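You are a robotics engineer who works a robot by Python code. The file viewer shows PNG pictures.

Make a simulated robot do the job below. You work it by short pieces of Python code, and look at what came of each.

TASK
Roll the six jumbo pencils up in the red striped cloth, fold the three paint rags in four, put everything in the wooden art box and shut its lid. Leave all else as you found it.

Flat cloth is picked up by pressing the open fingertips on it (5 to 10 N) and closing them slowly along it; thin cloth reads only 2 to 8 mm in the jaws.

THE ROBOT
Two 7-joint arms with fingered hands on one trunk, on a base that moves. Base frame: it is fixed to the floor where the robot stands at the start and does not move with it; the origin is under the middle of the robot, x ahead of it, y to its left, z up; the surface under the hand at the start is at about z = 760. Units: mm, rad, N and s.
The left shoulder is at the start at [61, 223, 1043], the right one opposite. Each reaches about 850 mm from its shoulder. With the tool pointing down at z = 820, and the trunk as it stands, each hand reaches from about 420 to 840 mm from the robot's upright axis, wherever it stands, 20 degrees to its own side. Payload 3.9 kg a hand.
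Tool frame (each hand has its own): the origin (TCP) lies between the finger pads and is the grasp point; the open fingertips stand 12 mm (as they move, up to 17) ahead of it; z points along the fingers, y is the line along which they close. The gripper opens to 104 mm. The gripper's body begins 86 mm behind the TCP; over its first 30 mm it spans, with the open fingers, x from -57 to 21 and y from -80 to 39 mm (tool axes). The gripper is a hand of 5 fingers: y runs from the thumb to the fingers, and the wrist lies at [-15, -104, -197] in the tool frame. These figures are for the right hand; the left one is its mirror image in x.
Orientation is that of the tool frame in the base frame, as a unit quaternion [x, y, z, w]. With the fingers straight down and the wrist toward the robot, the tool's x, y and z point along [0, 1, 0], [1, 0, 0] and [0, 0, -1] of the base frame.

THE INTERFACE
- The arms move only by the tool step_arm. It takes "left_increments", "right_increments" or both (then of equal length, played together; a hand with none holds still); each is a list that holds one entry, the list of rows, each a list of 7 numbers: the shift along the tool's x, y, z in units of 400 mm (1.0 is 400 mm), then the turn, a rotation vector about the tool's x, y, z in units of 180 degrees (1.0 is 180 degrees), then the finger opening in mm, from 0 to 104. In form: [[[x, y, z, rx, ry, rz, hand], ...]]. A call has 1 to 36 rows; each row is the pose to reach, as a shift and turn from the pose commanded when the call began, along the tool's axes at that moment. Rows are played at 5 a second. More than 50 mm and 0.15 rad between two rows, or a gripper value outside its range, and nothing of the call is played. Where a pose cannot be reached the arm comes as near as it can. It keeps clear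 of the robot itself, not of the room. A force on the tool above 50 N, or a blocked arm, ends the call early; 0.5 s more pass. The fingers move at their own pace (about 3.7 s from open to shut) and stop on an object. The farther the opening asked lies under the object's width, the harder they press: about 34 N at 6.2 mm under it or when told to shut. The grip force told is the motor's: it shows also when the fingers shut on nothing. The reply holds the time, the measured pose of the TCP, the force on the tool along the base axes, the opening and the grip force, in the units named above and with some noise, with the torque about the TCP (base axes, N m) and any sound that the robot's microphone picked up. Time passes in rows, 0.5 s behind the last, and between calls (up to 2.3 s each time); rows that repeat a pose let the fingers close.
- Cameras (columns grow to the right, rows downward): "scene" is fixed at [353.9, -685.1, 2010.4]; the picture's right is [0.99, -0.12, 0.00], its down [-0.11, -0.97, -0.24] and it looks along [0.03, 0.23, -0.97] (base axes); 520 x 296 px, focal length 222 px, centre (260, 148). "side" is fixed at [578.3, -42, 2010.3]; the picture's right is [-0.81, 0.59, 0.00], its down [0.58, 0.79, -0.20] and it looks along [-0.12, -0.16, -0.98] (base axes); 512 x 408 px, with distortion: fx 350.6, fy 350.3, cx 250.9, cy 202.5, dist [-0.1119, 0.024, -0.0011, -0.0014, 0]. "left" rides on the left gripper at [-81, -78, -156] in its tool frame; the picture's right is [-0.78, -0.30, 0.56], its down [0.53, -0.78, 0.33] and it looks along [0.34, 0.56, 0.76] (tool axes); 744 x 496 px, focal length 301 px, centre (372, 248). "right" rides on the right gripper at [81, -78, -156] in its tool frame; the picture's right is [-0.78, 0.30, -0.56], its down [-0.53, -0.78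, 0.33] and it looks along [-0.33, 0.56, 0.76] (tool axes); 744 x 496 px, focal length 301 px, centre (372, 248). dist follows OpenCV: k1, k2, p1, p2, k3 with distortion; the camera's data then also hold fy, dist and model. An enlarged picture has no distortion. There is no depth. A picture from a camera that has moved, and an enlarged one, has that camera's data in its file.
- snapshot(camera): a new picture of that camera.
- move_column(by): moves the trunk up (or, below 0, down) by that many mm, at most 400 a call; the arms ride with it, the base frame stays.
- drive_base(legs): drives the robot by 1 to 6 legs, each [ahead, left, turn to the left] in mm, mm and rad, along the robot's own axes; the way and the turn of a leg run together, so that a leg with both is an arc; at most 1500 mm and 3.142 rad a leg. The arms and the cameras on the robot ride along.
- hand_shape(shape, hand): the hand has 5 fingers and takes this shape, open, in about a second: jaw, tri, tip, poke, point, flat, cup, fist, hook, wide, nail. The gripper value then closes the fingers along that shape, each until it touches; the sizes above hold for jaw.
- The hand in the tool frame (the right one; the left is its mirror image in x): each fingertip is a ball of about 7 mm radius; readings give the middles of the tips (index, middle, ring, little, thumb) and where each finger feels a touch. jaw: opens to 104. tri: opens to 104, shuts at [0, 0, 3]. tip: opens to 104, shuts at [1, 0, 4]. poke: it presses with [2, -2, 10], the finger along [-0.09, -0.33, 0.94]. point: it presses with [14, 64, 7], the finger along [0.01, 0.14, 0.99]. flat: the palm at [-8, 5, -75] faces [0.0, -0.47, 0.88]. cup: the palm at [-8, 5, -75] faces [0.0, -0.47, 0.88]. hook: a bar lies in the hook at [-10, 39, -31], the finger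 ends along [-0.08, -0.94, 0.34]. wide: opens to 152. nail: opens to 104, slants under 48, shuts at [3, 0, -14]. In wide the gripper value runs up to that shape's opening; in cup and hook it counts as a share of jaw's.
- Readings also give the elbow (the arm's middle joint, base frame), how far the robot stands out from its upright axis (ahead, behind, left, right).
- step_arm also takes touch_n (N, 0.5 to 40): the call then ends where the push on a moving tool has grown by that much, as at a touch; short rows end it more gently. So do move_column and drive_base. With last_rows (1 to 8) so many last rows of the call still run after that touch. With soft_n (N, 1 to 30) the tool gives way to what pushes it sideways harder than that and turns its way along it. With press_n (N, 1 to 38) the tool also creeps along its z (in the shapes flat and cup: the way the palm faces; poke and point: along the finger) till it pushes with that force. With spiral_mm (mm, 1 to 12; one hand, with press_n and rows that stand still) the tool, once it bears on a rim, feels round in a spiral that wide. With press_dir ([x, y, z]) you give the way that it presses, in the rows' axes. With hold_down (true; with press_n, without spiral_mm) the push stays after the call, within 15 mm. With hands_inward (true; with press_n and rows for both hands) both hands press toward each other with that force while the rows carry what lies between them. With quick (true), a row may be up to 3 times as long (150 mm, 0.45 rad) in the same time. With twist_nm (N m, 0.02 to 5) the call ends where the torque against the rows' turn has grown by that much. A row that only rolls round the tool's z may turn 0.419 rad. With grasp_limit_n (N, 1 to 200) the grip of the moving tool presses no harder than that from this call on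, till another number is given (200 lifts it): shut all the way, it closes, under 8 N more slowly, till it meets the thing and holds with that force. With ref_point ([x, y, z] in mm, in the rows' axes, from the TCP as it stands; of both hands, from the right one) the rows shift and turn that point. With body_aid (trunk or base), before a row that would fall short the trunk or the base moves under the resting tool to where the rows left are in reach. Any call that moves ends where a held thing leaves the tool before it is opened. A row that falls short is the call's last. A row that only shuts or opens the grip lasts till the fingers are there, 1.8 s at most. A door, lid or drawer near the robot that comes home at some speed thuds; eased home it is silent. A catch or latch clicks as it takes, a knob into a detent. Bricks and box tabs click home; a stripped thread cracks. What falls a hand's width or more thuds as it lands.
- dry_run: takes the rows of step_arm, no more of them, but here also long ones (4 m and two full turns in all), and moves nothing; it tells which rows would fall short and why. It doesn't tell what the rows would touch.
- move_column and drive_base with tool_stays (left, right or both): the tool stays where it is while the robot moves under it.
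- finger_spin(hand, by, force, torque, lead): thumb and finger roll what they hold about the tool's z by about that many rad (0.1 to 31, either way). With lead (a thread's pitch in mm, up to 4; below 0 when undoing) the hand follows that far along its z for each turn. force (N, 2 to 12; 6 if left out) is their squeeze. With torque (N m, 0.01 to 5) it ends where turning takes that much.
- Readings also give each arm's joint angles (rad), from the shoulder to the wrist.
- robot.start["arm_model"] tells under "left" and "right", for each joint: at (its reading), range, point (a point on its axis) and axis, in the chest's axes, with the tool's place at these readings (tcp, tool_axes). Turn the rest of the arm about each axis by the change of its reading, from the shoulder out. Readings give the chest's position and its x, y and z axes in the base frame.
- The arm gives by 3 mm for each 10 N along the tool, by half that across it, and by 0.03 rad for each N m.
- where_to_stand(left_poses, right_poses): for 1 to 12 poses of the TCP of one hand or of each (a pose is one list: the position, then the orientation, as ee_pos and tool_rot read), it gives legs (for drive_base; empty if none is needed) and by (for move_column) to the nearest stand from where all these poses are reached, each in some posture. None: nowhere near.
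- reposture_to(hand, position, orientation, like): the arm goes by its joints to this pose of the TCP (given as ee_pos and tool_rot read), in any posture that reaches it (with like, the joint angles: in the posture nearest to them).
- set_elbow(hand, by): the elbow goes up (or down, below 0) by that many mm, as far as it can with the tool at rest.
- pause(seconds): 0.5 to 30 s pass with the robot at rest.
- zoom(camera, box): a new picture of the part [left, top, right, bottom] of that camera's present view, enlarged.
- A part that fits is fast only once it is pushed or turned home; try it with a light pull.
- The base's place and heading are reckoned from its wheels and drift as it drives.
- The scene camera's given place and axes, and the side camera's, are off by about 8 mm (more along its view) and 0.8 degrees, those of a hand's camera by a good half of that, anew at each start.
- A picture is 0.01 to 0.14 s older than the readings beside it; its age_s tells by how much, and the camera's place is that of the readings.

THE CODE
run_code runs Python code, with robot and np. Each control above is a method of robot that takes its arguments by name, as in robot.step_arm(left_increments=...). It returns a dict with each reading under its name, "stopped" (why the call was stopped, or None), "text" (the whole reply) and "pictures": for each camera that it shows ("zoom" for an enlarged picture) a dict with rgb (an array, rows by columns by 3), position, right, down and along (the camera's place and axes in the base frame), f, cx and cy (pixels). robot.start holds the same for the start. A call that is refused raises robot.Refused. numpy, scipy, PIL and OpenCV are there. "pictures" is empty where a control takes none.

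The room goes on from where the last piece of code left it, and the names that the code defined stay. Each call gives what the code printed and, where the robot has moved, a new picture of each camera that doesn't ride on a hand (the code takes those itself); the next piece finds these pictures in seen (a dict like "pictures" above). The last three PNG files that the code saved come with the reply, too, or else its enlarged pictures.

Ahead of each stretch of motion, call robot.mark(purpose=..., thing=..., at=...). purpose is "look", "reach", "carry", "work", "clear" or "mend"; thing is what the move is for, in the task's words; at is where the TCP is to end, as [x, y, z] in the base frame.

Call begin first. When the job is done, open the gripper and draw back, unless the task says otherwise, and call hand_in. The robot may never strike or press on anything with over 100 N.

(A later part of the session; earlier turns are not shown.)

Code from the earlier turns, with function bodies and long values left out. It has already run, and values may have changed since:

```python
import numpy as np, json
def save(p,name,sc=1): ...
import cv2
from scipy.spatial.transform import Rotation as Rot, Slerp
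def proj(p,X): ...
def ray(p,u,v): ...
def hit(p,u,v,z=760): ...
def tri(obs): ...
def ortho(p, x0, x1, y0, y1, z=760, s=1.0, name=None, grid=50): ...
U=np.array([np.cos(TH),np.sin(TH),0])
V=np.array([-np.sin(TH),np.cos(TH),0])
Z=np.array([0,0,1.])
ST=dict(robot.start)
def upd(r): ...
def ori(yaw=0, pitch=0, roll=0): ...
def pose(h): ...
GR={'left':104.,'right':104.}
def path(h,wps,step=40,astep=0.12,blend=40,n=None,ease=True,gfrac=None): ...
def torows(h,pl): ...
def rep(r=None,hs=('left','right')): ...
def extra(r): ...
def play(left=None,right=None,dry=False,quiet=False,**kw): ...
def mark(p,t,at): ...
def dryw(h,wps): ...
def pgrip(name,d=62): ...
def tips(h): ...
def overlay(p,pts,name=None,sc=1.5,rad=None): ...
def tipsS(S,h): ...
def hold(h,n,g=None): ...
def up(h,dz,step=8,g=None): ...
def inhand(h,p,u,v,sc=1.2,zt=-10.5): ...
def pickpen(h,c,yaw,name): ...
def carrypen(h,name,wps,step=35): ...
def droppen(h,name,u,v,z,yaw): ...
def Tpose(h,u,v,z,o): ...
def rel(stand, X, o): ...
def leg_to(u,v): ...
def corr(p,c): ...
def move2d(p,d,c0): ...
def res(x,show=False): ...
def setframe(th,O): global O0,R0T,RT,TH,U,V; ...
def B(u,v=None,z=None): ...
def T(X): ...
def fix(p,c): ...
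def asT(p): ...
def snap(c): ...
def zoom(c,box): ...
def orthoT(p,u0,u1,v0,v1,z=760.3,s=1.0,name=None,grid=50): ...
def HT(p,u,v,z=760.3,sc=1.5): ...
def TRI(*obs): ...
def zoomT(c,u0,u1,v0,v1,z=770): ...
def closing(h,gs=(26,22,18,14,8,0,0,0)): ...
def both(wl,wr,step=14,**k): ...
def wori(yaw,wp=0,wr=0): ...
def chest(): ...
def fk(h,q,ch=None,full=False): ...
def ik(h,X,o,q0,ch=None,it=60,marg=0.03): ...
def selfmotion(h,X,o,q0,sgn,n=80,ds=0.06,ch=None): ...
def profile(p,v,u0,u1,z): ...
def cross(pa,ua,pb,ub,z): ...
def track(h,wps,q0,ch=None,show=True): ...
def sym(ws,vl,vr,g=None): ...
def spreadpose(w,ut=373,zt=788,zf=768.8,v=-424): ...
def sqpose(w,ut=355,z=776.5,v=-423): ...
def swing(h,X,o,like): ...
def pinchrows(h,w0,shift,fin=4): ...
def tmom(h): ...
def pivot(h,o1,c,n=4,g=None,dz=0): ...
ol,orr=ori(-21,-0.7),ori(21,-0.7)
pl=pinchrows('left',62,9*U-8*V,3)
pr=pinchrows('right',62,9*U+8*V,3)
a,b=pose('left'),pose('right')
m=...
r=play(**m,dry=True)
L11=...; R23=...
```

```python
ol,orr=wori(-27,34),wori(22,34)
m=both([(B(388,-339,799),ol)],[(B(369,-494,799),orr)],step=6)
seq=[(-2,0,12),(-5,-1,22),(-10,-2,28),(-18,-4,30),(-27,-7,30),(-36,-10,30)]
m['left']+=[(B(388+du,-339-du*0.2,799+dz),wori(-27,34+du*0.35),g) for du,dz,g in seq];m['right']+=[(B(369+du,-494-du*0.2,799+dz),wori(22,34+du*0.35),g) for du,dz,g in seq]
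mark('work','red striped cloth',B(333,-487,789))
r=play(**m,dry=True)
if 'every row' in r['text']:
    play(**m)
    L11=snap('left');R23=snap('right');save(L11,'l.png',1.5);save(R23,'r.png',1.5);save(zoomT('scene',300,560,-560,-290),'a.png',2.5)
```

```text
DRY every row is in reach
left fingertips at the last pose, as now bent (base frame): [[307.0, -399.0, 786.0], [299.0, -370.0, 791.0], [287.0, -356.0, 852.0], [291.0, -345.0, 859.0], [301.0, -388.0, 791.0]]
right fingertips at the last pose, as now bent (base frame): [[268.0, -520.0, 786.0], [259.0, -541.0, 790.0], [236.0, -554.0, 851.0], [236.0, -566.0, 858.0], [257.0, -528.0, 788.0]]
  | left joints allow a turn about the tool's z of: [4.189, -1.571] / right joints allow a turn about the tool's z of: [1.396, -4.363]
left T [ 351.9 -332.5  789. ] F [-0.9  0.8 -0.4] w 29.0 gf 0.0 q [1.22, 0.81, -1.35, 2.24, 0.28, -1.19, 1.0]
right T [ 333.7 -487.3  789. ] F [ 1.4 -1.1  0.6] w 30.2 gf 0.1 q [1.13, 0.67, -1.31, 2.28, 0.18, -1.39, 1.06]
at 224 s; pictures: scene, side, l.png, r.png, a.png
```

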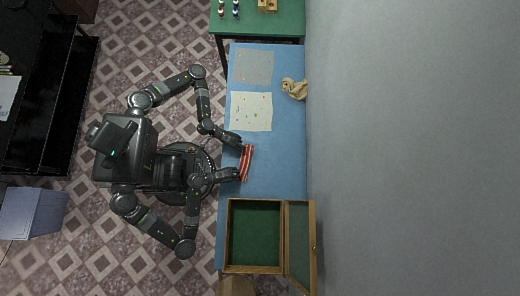

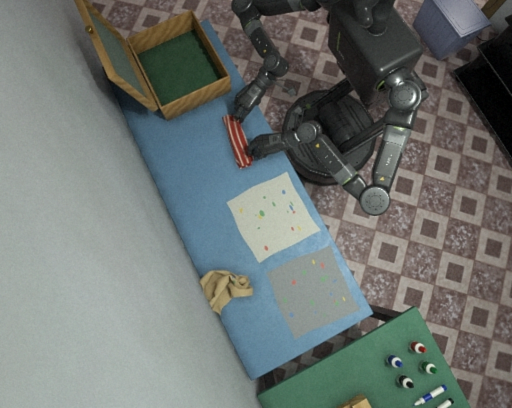

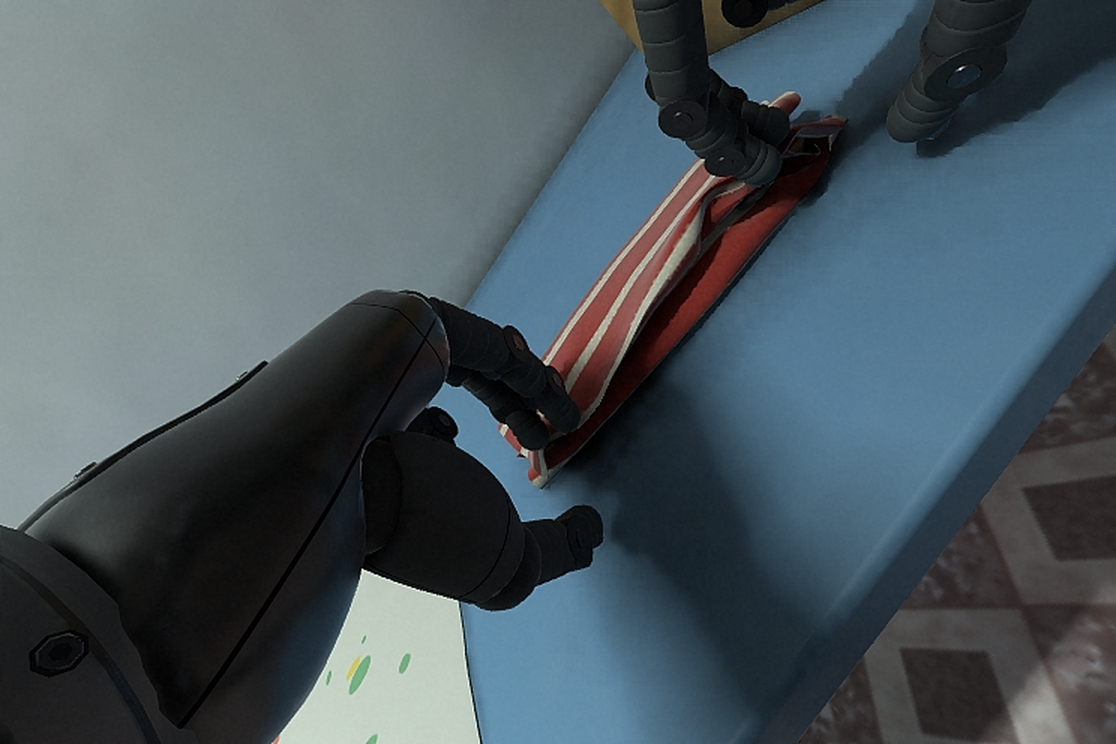

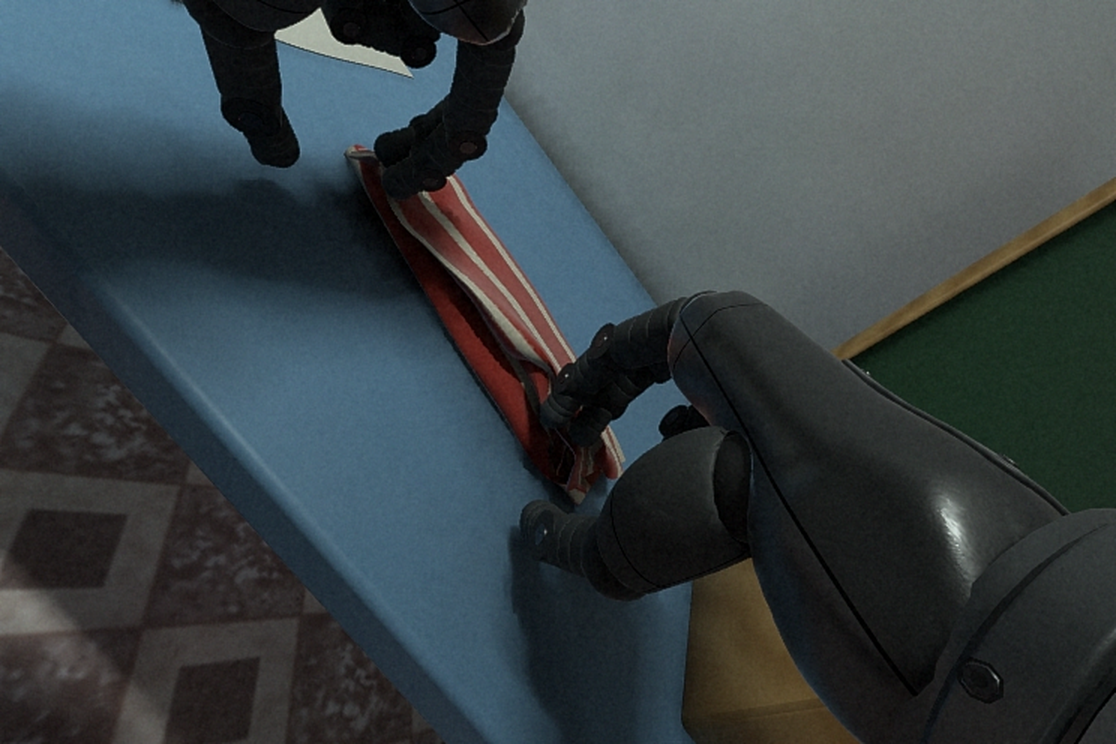

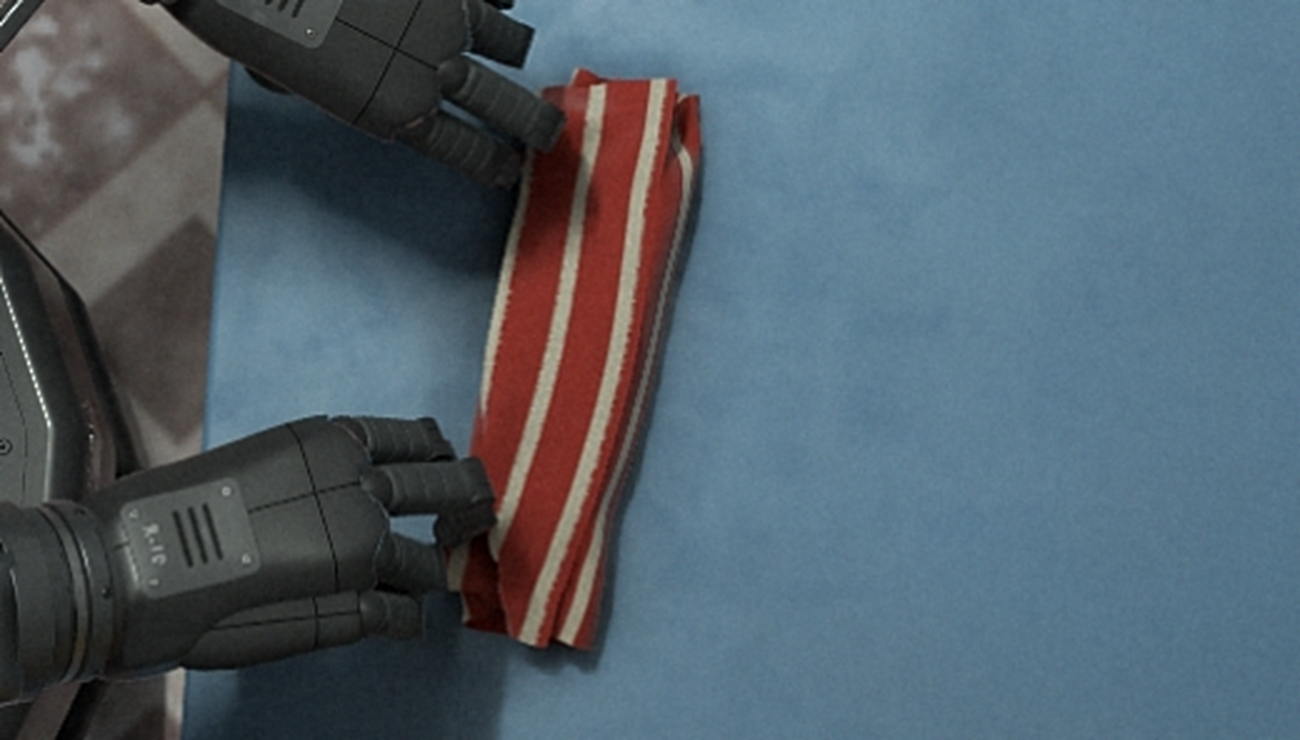

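```python
YB=-13.; CB=np.array([399.,-424.])
def bl(n,a,z): 
    t=np.radians(YB); return B(CB[0]+n*np.cos(t)-a*np.sin(t),CB[1]+n*np.sin(t)+a*np.cos(t),z)
def bo(yaw,wp=0,wr=0): return Rot.from_rotvec(Z*np.radians(YB))*wori(yaw,wp,wr)
def bsym(ws,a,g=None): return [(bl(n,a,z),bo(-y,wp),g) for n,z,y,wp in ws],[(bl(n,-a,z),bo(y,wp),g) for n,z,y,wp in ws]
wl,wr=bsym([(-68,825,30,15),(0,845,38,-5),(36,832,42,-15)],72,44)
wl=[(pose('left')[0]-10*U+12*Z,None,32)]+wl;wr=[(pose('right')[0]-10*U+12*Z,None,32)]+wr
m=both(wl,wr,step=20);r=play(**m,dry=True)
mark('mend','red striped cloth',wr[-1][0])
if 'every row' in r['text']:
    play(**m)
    L12=snap('left');R24=snap('right');save(L12,'l.png',1.5);save(R24,'r.png',1.5);ZS12=zoomT('scene',300,560,-560,-290);save(ZS12,'a.png',2.5)
    print(L12['T']['position'],R24['T']['position'])
```

```text
DRY every row is in reach
left fingertips at the last pose, as now bent (base frame): [[394.0, -448.0, 825.0], [409.0, -442.0, 822.0], [425.0, -413.0, 882.0], [436.0, -408.0, 887.0], [382.0, -405.0, 833.0]]
right fingertips at the last pose, as now bent (base frame): [[356.0, -543.0, 825.0], [361.0, -560.0, 822.0], [355.0, -591.0, 883.0], [358.0, -602.0, 887.0], [318.0, -568.0, 833.0]]
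  | left joints allow a turn about the tool's z of: [0.698, -2.443] / right joints allow a turn about the tool's z of: [2.269, -1.571]
left T [ 450.8 -362.1  831.6] F [ 0.8  0.2 -0.3] w 42.4 gf 0.0 q [1.62, 0.41, -1.34, 1.18, 1.64, -1.29, -0.18]
right T [ 417.7 -502.6  831.6] F [-1.  -0.7 -0.3] w 43.0 gf 0.0 q [1.37, 0.5, -1.0, 1.57, 1.18, -1.45, 0.45]
[ 385.8 -360.8 1003.5] [ 355.4 -475.4 1007.7]
at 227 s; pictures: scene, side, l.png, r.png, a.png
```

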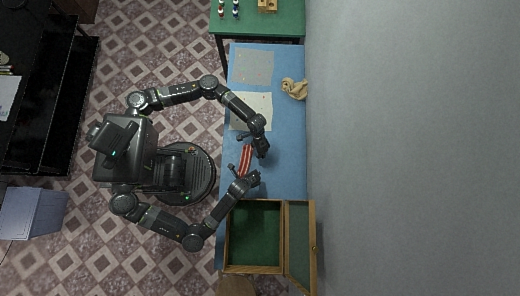

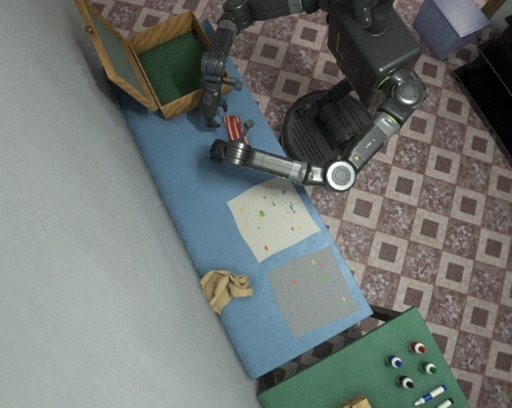

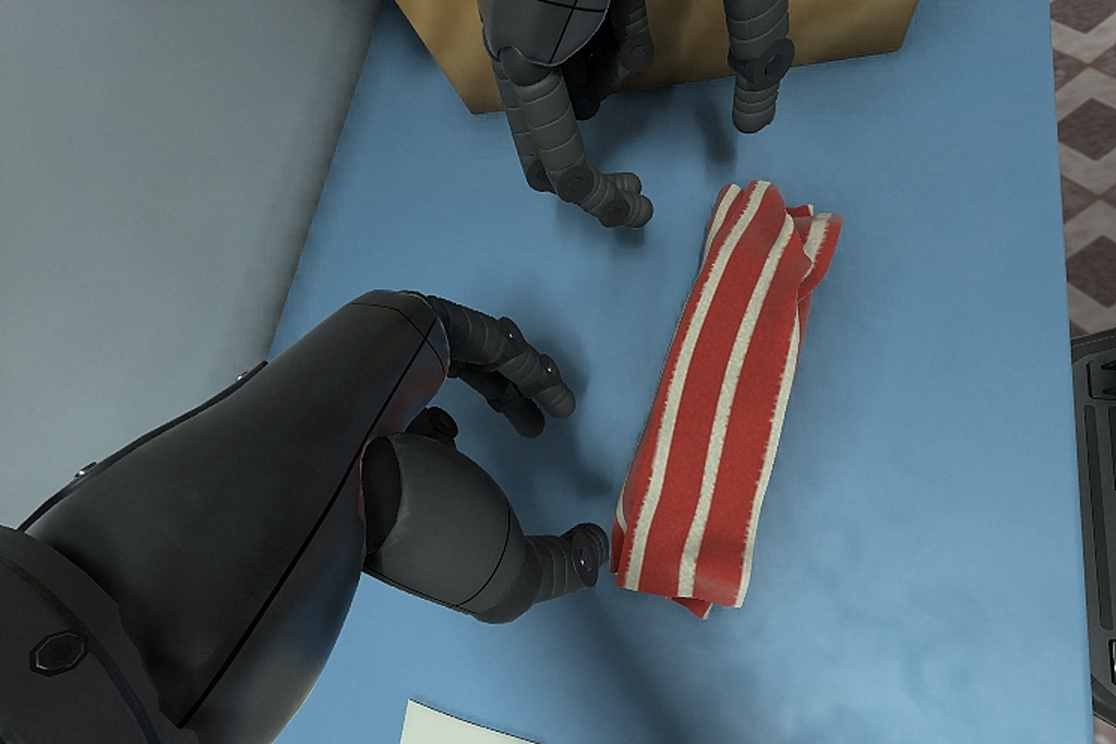

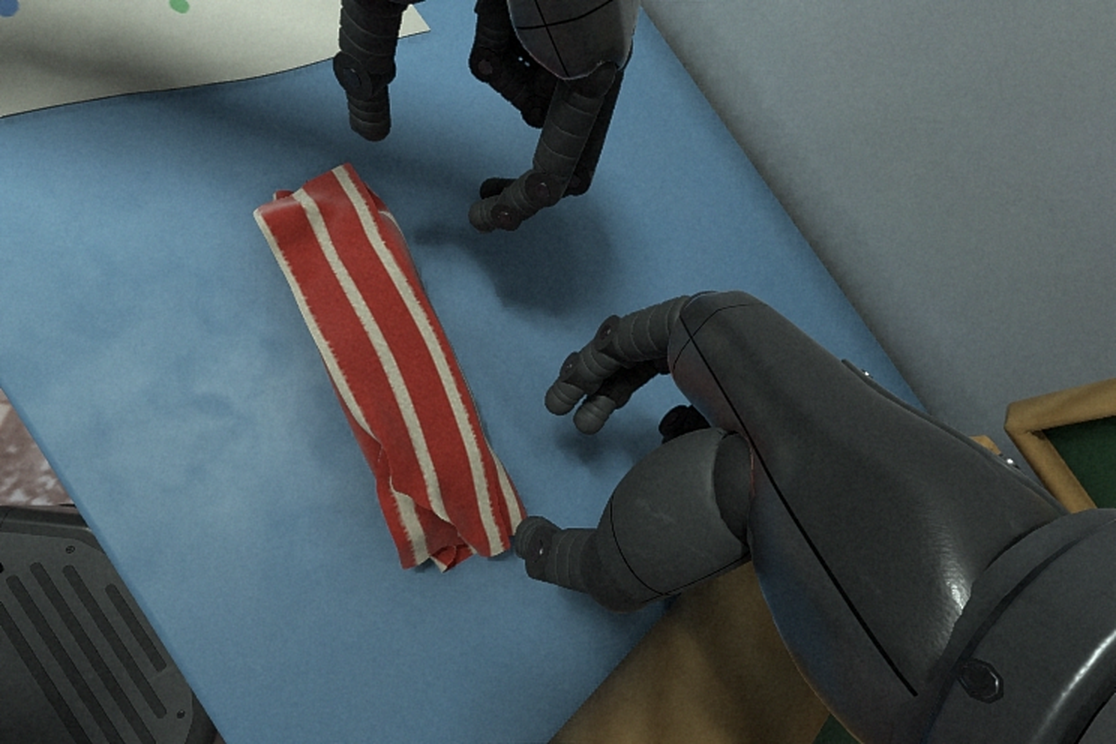

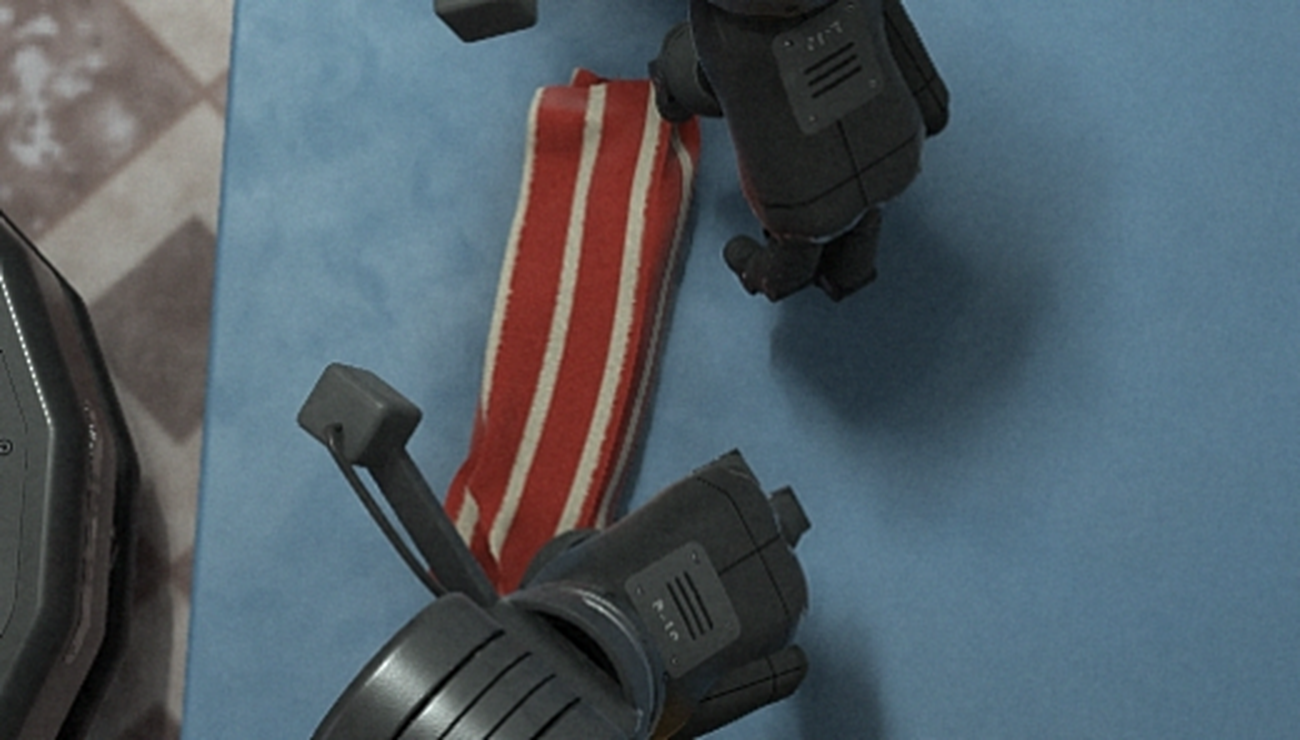

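```python
def tob(X):
    t=np.radians(YB); d=np.array(X[:2])-CB; return np.array([d@[np.cos(t),np.sin(t)],d@[-np.sin(t),np.cos(t)],X[2]])
for n,o in dict(hemL=[(L12,617,586,1.5),(R24,351,164,1.5)],hemR=[(L12,752,181,1.5),(R24,510,548,1.5)],creaseL=[(L12,742,607,1.5),(R24,254,211,1.5)]).items():
    X,e=TRI(*o);print(n,tob(X),np.round(e,1))
def profb(p,a,z=795,n0=-60,n1=70):
    q=asT(p); ns=np.arange(n0,n1,.25); X=np.array([T(bl(n,a,z)) for n in ns]); uv=proj(q,X).astype(np.float32)-.5
    c=cv2.remap(q['rgb'],uv[None,:,0],uv[None,:,1],cv2.INTER_LINEAR)[0].astype(float)
    w=(c[:,1]/(c[:,0]+1)>0.72)&(c[:,2]/(c[:,0]+1)<1.0); red=c[:,0]>c[:,2]*1.05
    from scipy.ndimage import label
    l,k=label(w); return tob(q['position']),[round(float(ns[l==i].mean()),1) for i in range(1,k+1) if (l==i).sum()>3],(ns[red].min(),ns[red].max())
for a in(25,0,-25):
    for nm,p in dict(L11=L11,R23=R23,L12=L12,R24=R24,sc=ZS12).items(): print(a,nm,profb(p,a))
save(zoomT('side',340,460,-540,-300),'a.png',2.2)
```

```text
hemL [  7.5 112.4 782.9] [0.4 0.4]
hemR [  14.1 -102.4  779.5] [0.1 0.1]
creaseL [-43.2  97.  776.9] [0.4 0.4]
25 L11 (array([-200.7,    6.3,  892.3]), [-53.4, -29.5, -1.2], (np.float64(-60.0), np.float64(3.5)))
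25 R23 (array([-206.6,  -61.1,  894.7]), [-58.5, -34.2, -4.2], (np.float64(-60.0), np.float64(0.5)))
25 L12 (array([ -27. ,   58.6, 1003.5]), [-33.9, -12.0, 10.0], (np.float64(-35.0), np.float64(18.5)))
25 R24 (array([ -31. ,  -59.8, 1007.7]), [-34.8, -13.0, 9.2], (np.float64(-36.25), np.float64(17.25)))
25 sc (array([ 105.6, -185. , 1999.5]), [-34.1, -11.6, 10.4, 24.1], (np.float64(-35.5), np.float64(25.75)))
0 L11 (array([-200.7,    6.3,  892.3]), [-50.6, -41.8, -21.6, 1.6], (np.float64(-60.0), np.float64(5.75)))
0 R23 (array([-206.6,  -61.1,  894.7]), [-45.0, -24.8, -1.2], (np.float64(-60.0), np.float64(3.25)))
0 L12 (array([ -27. ,   58.6, 1003.5]), [-31.5, -9.9, 12.1], (np.float64(-33.5), np.float64(19.75)))
0 R24 (array([ -31. ,  -59.8, 1007.7]), [-32.9, -10.2, 11.8], (np.float64(-35.25), np.float64(19.25)))
0 sc (array([ 105.6, -185. , 1999.5]), [-32.2, -9.8, 12.8, 25.6], (np.float64(-33.75), np.float64(27.5)))
-25 L11 (array([-200.7,    6.3,  892.3]), [-48.2, -35.1, -18.9, 1.1], (np.float64(-60.0), np.float64(4.75)))
-25 R23 (array([-206.6,  -61.1,  894.7]), [-51.9, -38.2, -21.4, -1.4], (np.float64(-60.0), np.float64(2.25)))
-25 L12 (array([ -27. ,   58.6, 1003.5]), [-28.1, -9.4, 12.2], (np.float64(-31.75), np.float64(20.25)))
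-25 R24 (array([ -31. ,  -59.8, 1007.7]), [-28.6, -9.8, 12.0], (np.float64(-33.75), np.float64(19.75)))
-25 sc (array([ 105.6, -185. , 1999.5]), [-29.9, -9.4, 12.9, 25.6], (np.float64(-31.25), np.float64(27.75)))
at 227 s; pictures: a.png
```

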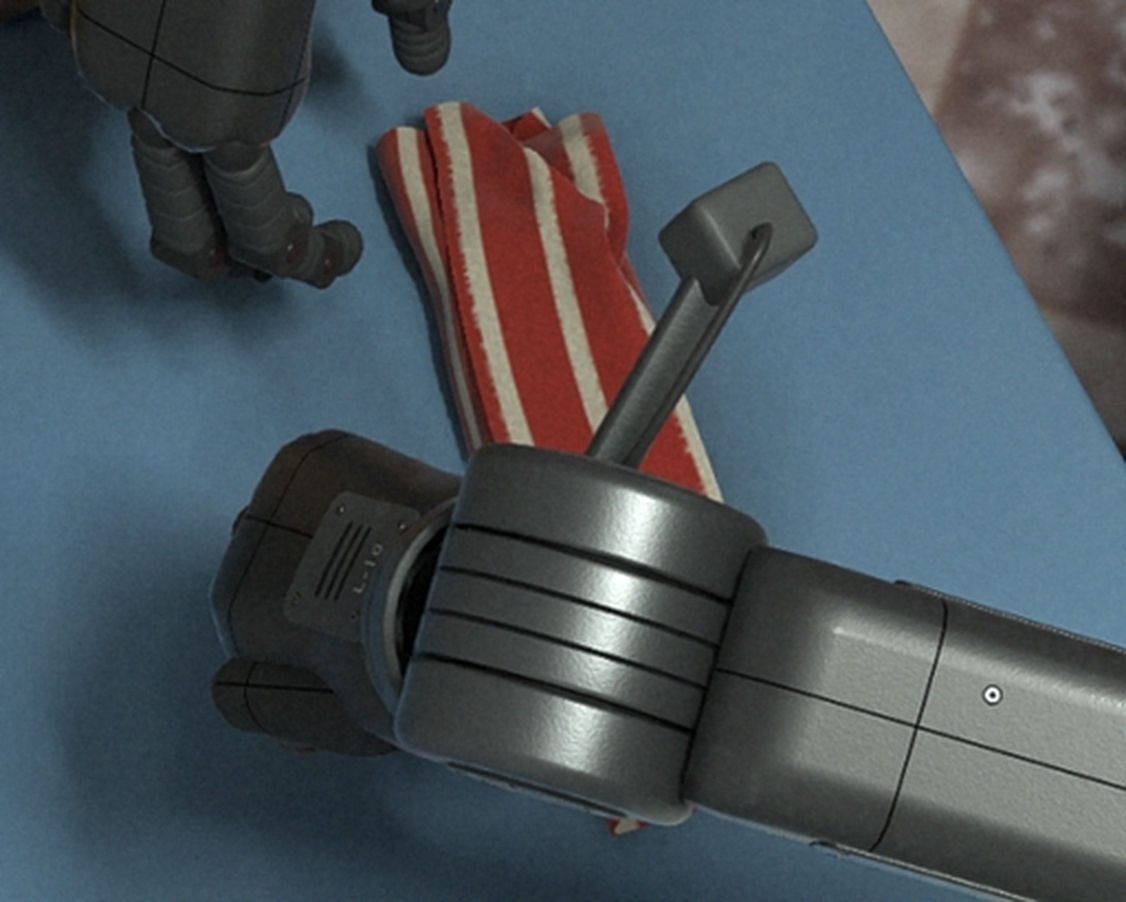

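```python
def fpose(h,n,z,a=42,yaw=42,pitch=-15,w=44):
    s=1 if h=='right' else -1; o=ori(YB+s*yaw,pitch); c=np.array([s*9,w/2+8,4.])
    return bl(n,-s*a,z)-o.apply(c),o,w
mark('mend','red striped cloth',fpose('right',-22,795)[0])
w1=[(35,800),(33,786)];w2=[(26,788),(19,792.5),(10,795),(-22,794.5)]
m=both([fpose('left',*w) for w in w1],[fpose('right',*w) for w in w1],step=12)
m2=both([fpose('left',*w) for w in w1+w2],[fpose('right',*w) for w in w1+w2],step=12)
r=play(**m2,dry=True)
if 'every row' in r['text']:
    play(**m,quiet=True)
    play(**both([fpose('left',*w) for w in w2],[fpose('right',*w) for w in w2],step=6,blend=5))
    L12=snap('left');R24=snap('right');save(L12,'l.png',1.5);save(R24,'r.png',1.5);ZS12=zoomT('scene',300,560,-560,-290);save(ZS12,'a.png',2.5)
```

```text
DRY every row is in reach
left fingertips at the last pose, as now bent (base frame): [[327.0, -432.0, 795.0], [343.0, -423.0, 795.0], [348.0, -399.0, 861.0], [358.0, -395.0, 868.0], [309.0, -377.0, 811.0]]
right fingertips at the last pose, as now bent (base frame): [[295.0, -511.0, 795.0], [302.0, -527.0, 795.0], [289.0, -549.0, 862.0], [293.0, -559.0, 868.0], [246.0, -539.0, 811.0]]
  | left joints allow a turn about the tool's z of: [1.745, -1.396] / right joints allow a turn about the tool's z of: [1.396, -2.269]
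left T [ 378.6 -349.9  806.4] F [ 1.2  0.5 -0.7] w 42.4 gf 0.0 q [1.64, 0.56, -1.47, 1.65, 1.43, -1.24, 0.13]
right T [ 348.5 -480.8  806.1] F [ 0.  -0.2 -0.1] w 43.0 gf 0.2 q [1.36, 0.48, -1.13, 1.83, 1.03, -1.58, 0.67]
at 231 s; pictures: scene, side, l.png, r.png, a.png
```

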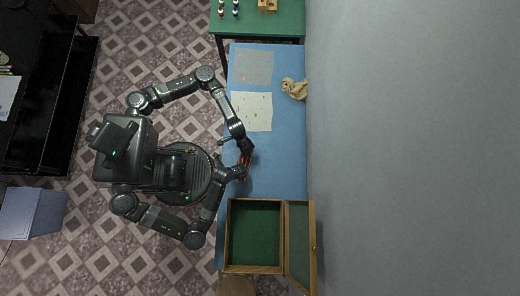

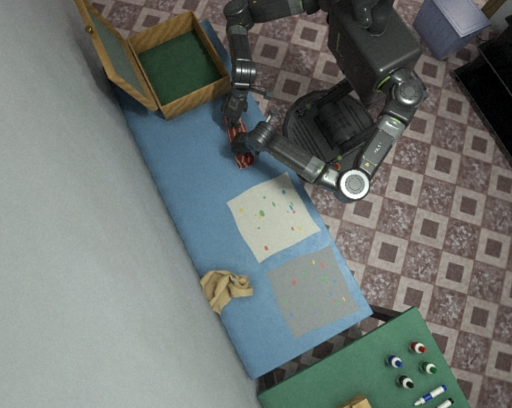

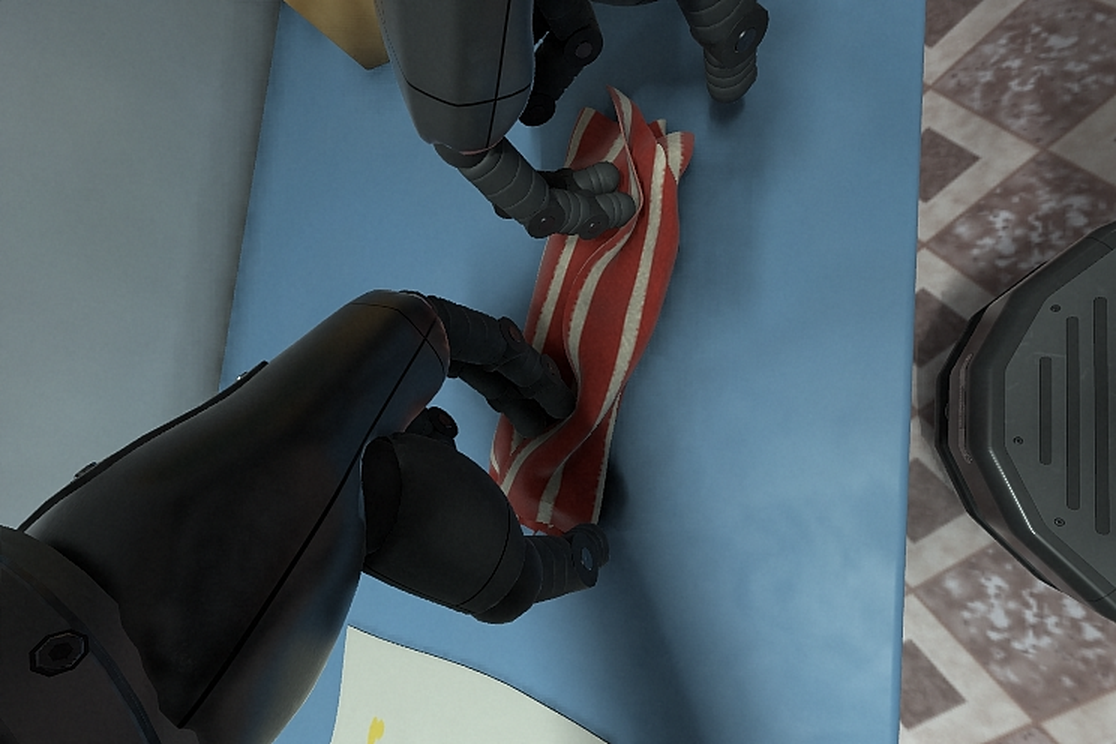

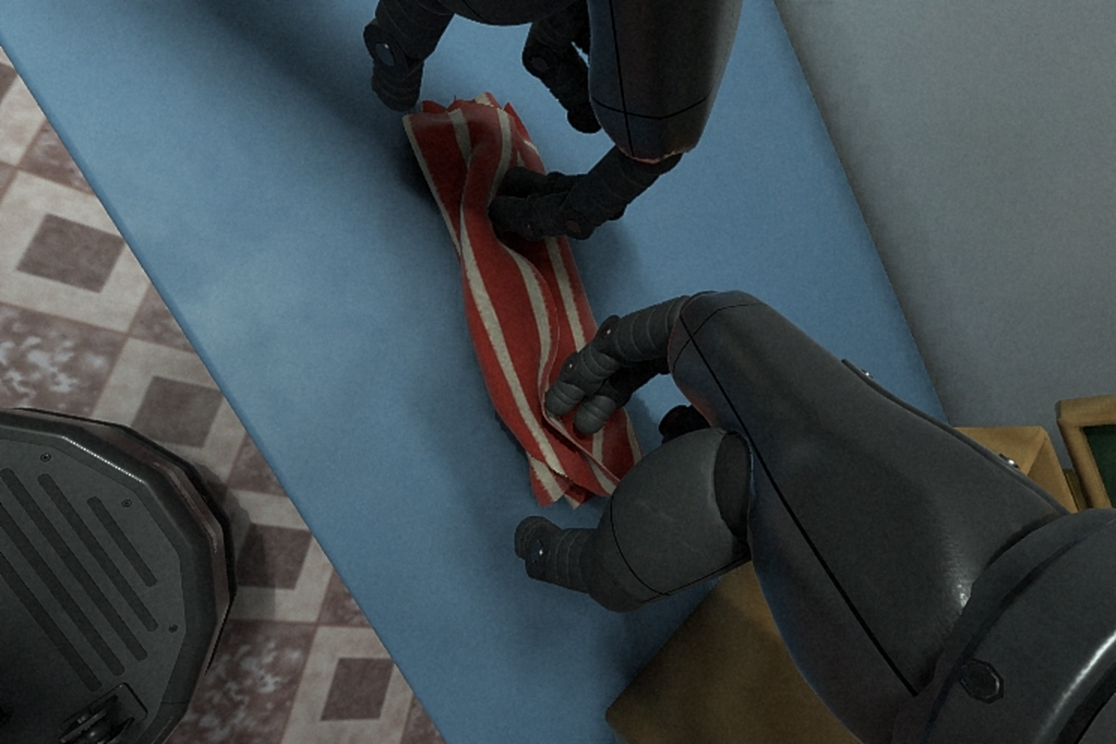

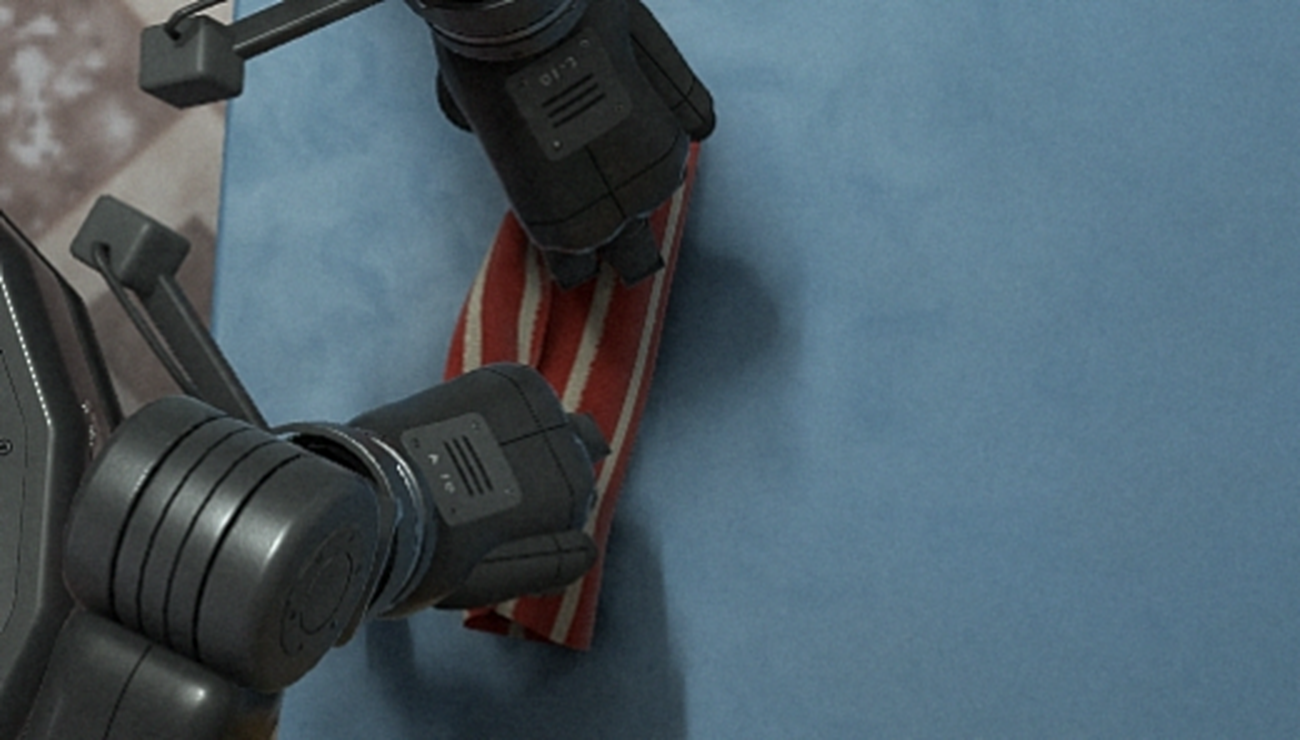

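```python
w3=[(-42,793,48),(-62,786,56),(-85,778,60)]
m=both([fpose('left',*w,pitch=-10) for w in w3]+[fpose('left',-98,800,66,pitch=-5)],[fpose('right',*w,pitch=-10) for w in w3]+[fpose('right',-98,800,66,pitch=-5)],step=9,blend=8)
mark('mend','red striped cloth',m['right'][-1][0])
r=play(**m,dry=True)
if 'every row' in r['text']:
    play(**m)
    L12=snap('left');R24=snap('right');save(L12,'l.png',1.5);save(R24,'r.png',1.5);ZS12=zoomT('scene',300,560,-560,-290);save(ZS12,'a.png',2.5)
```

```text
DRY every row is in reach
left fingertips at the last pose, as now bent (base frame): [[265.0, -382.0, 800.0], [281.0, -374.0, 800.0], [281.0, -339.0, 861.0], [291.0, -334.0, 869.0], [246.0, -325.0, 806.0]]
right fingertips at the last pose, as now bent (base frame): [[215.0, -505.0, 801.0], [221.0, -521.0, 801.0], [199.0, -548.0, 863.0], [201.0, -559.0, 870.0], [163.0, -534.0, 807.0]]
  | left joints allow a turn about the tool's z of: [3.142, -2.618] / right joints allow a turn about the tool's z of: [1.92, -3.84]
left T [ 308.8 -308.9  806.2] F [ 0.5  0.2 -0.4] w 42.4 gf 0.0 q [1.54, 0.88, -1.42, 2.06, 1.33, -1.08, 0.23]
right T [ 266.5 -488.3  806.6] F [ 0.  -0.2 -0.3] w 43.0 gf 0.0 q [1.24, 0.64, -1.14, 2.27, 0.86, -1.57, 0.92]
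at 235 s; pictures: scene, side, l.png, r.png, a.png
```

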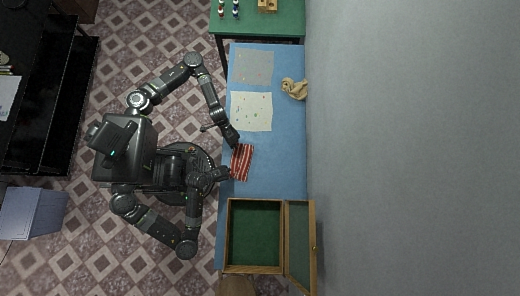

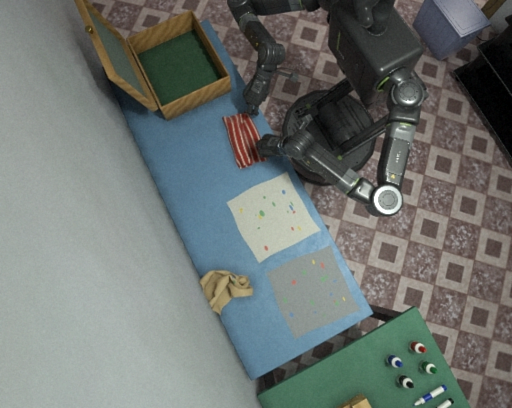

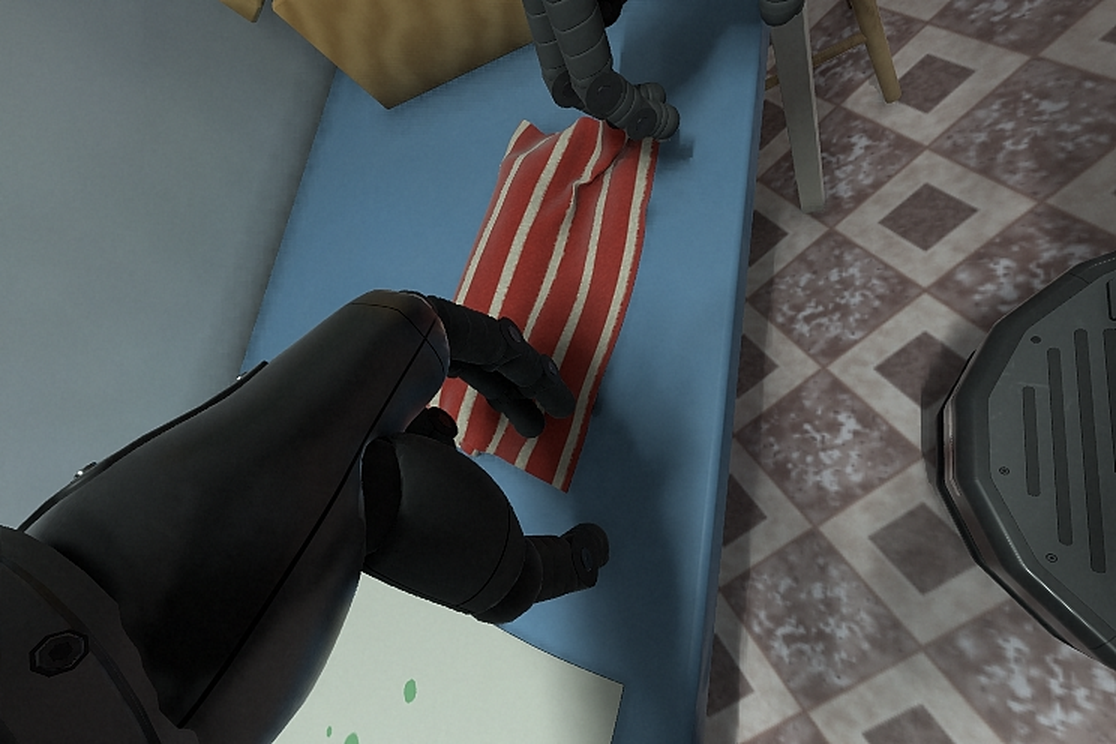

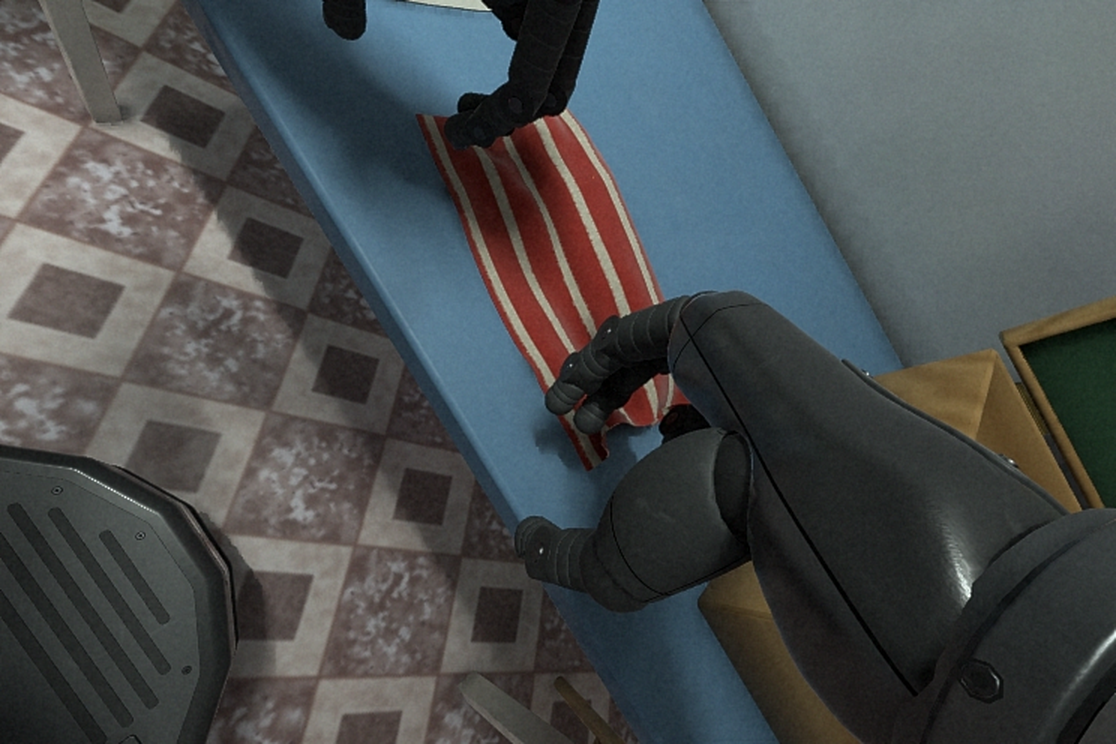

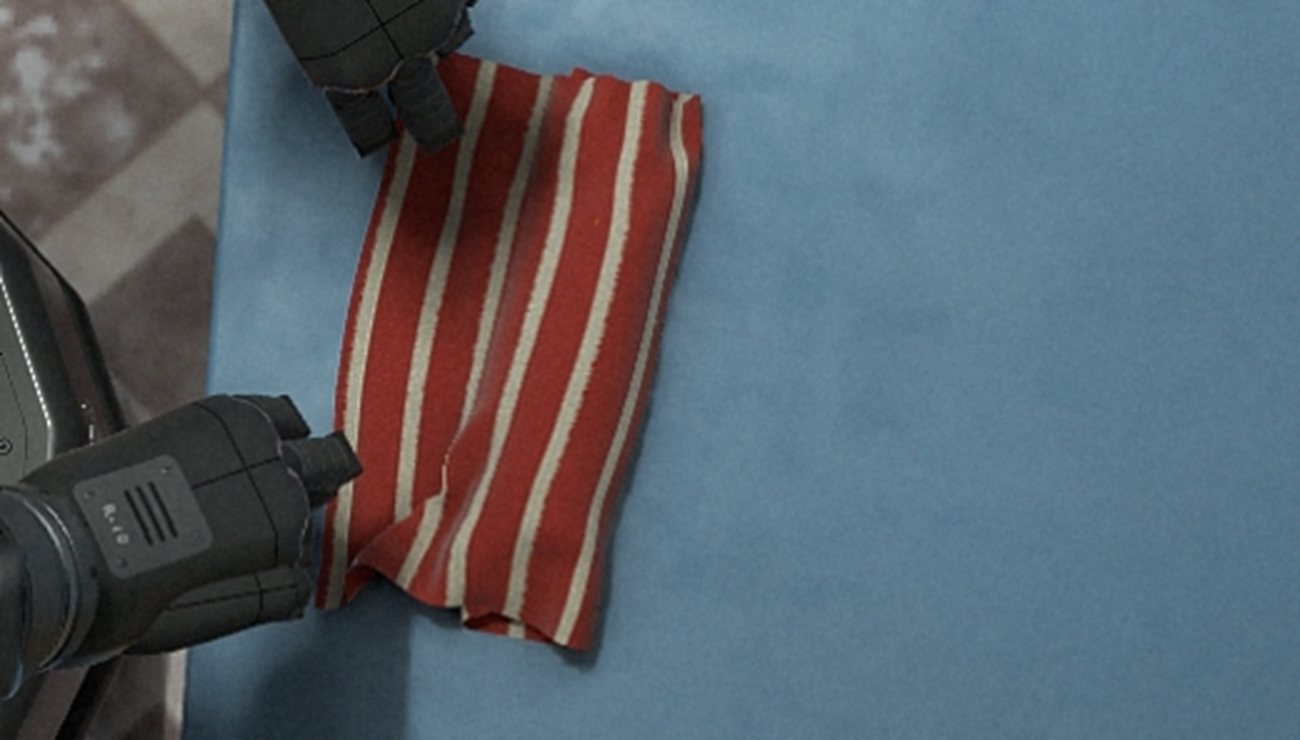

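```python
for a in(25,0,-25):
    for nm,p in dict(L12=L12,R24=R24,sc=ZS12).items(): print(a,nm,profb(p,a,775,-110,60))
mark('reach','pencil roll',bl(-4,5,773))
pl=path('left',[(B(330,-270,850),None),(B(390,-170,880),wori(-35,0),60)],step=30)
pr=path('right',[(B(290,-480,850),None),(B(350,-440,860),ori(5,0),60)],n=len(pl))
play(left=pl,right=pr,quiet=True)
upd(robot.hand_shape(shape='jaw',hand='right'));GR['right']=104
m=path('right',[(bl(-4,5,830),ori(YB),92),(bl(-4,5,790),ori(YB),84)],step=20);play(right=m)
R25=snap('right');save(R25,'r.png',1.5);save(zoomT('left',300,470,-540,-300),'l.png',1.5)
```

```text
25 L12 (array([-209.4,   69.3,  961.6]), [-93.9, -72.0, -45.9, -15.4, 16.8, 22.2], (np.float64(-100.5), np.float64(23.0)))
25 R24 (array([-215.5,  -70.3,  965.3]), [-95.1, -72.5, -46.4, -15.6, 17.8], (np.float64(-101.25), np.float64(22.75)))
25 sc (array([ 105.6, -185. , 1999.5]), [-83.9, -60.9, -39.5, -22.2, 0.8, 20.0], (np.float64(-91.0), np.float64(24.5)))
0 L12 (array([-209.4,   69.3,  961.6]), [-92.4, -70.6, -46.5, -14.1, 17.5, 23.1], (np.float64(-99.0), np.float64(23.75)))
0 R24 (array([-215.5,  -70.3,  965.3]), [-94.1, -72.8, -47.2, -14.8, 16.5, 22.6], (np.float64(-100.75), np.float64(23.25)))
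0 sc (array([ 105.6, -185. , 1999.5]), [-82.8, -59.8, -38.0, -22.6, 0.1, 20.8], (np.float64(-89.75), np.float64(26.25)))
-25 L12 (array([-209.4,   69.3,  961.6]), [-88.2, -65.8, -44.5, -13.5, 16.5, 23.6], (np.float64(-95.25), np.float64(24.25)))
-25 R24 (array([-215.5,  -70.3,  965.3]), [-91.0, -68.2, -45.9, -14.9, 15.0, 22.9], (np.float64(-98.0), np.float64(23.25)))
-25 sc (array([ 105.6, -185. , 1999.5]), [-80.1, -57.4, -36.6, -23.2, -1.2, 20.0, 25.9], (np.float64(-86.75), np.float64(26.0)))
  | right joints allow a turn about the tool's z of: [2.094, -3.142]
right T [ 395.4 -418.7  790. ] F [ 0.3 -0.2  0.2] w 83.4 gf 0.1 q [1.42, 0.23, -1.34, 1.7, 0.61, -1.75, 1.51]
at 240 s; pictures: scene, side, r.png, l.png
```

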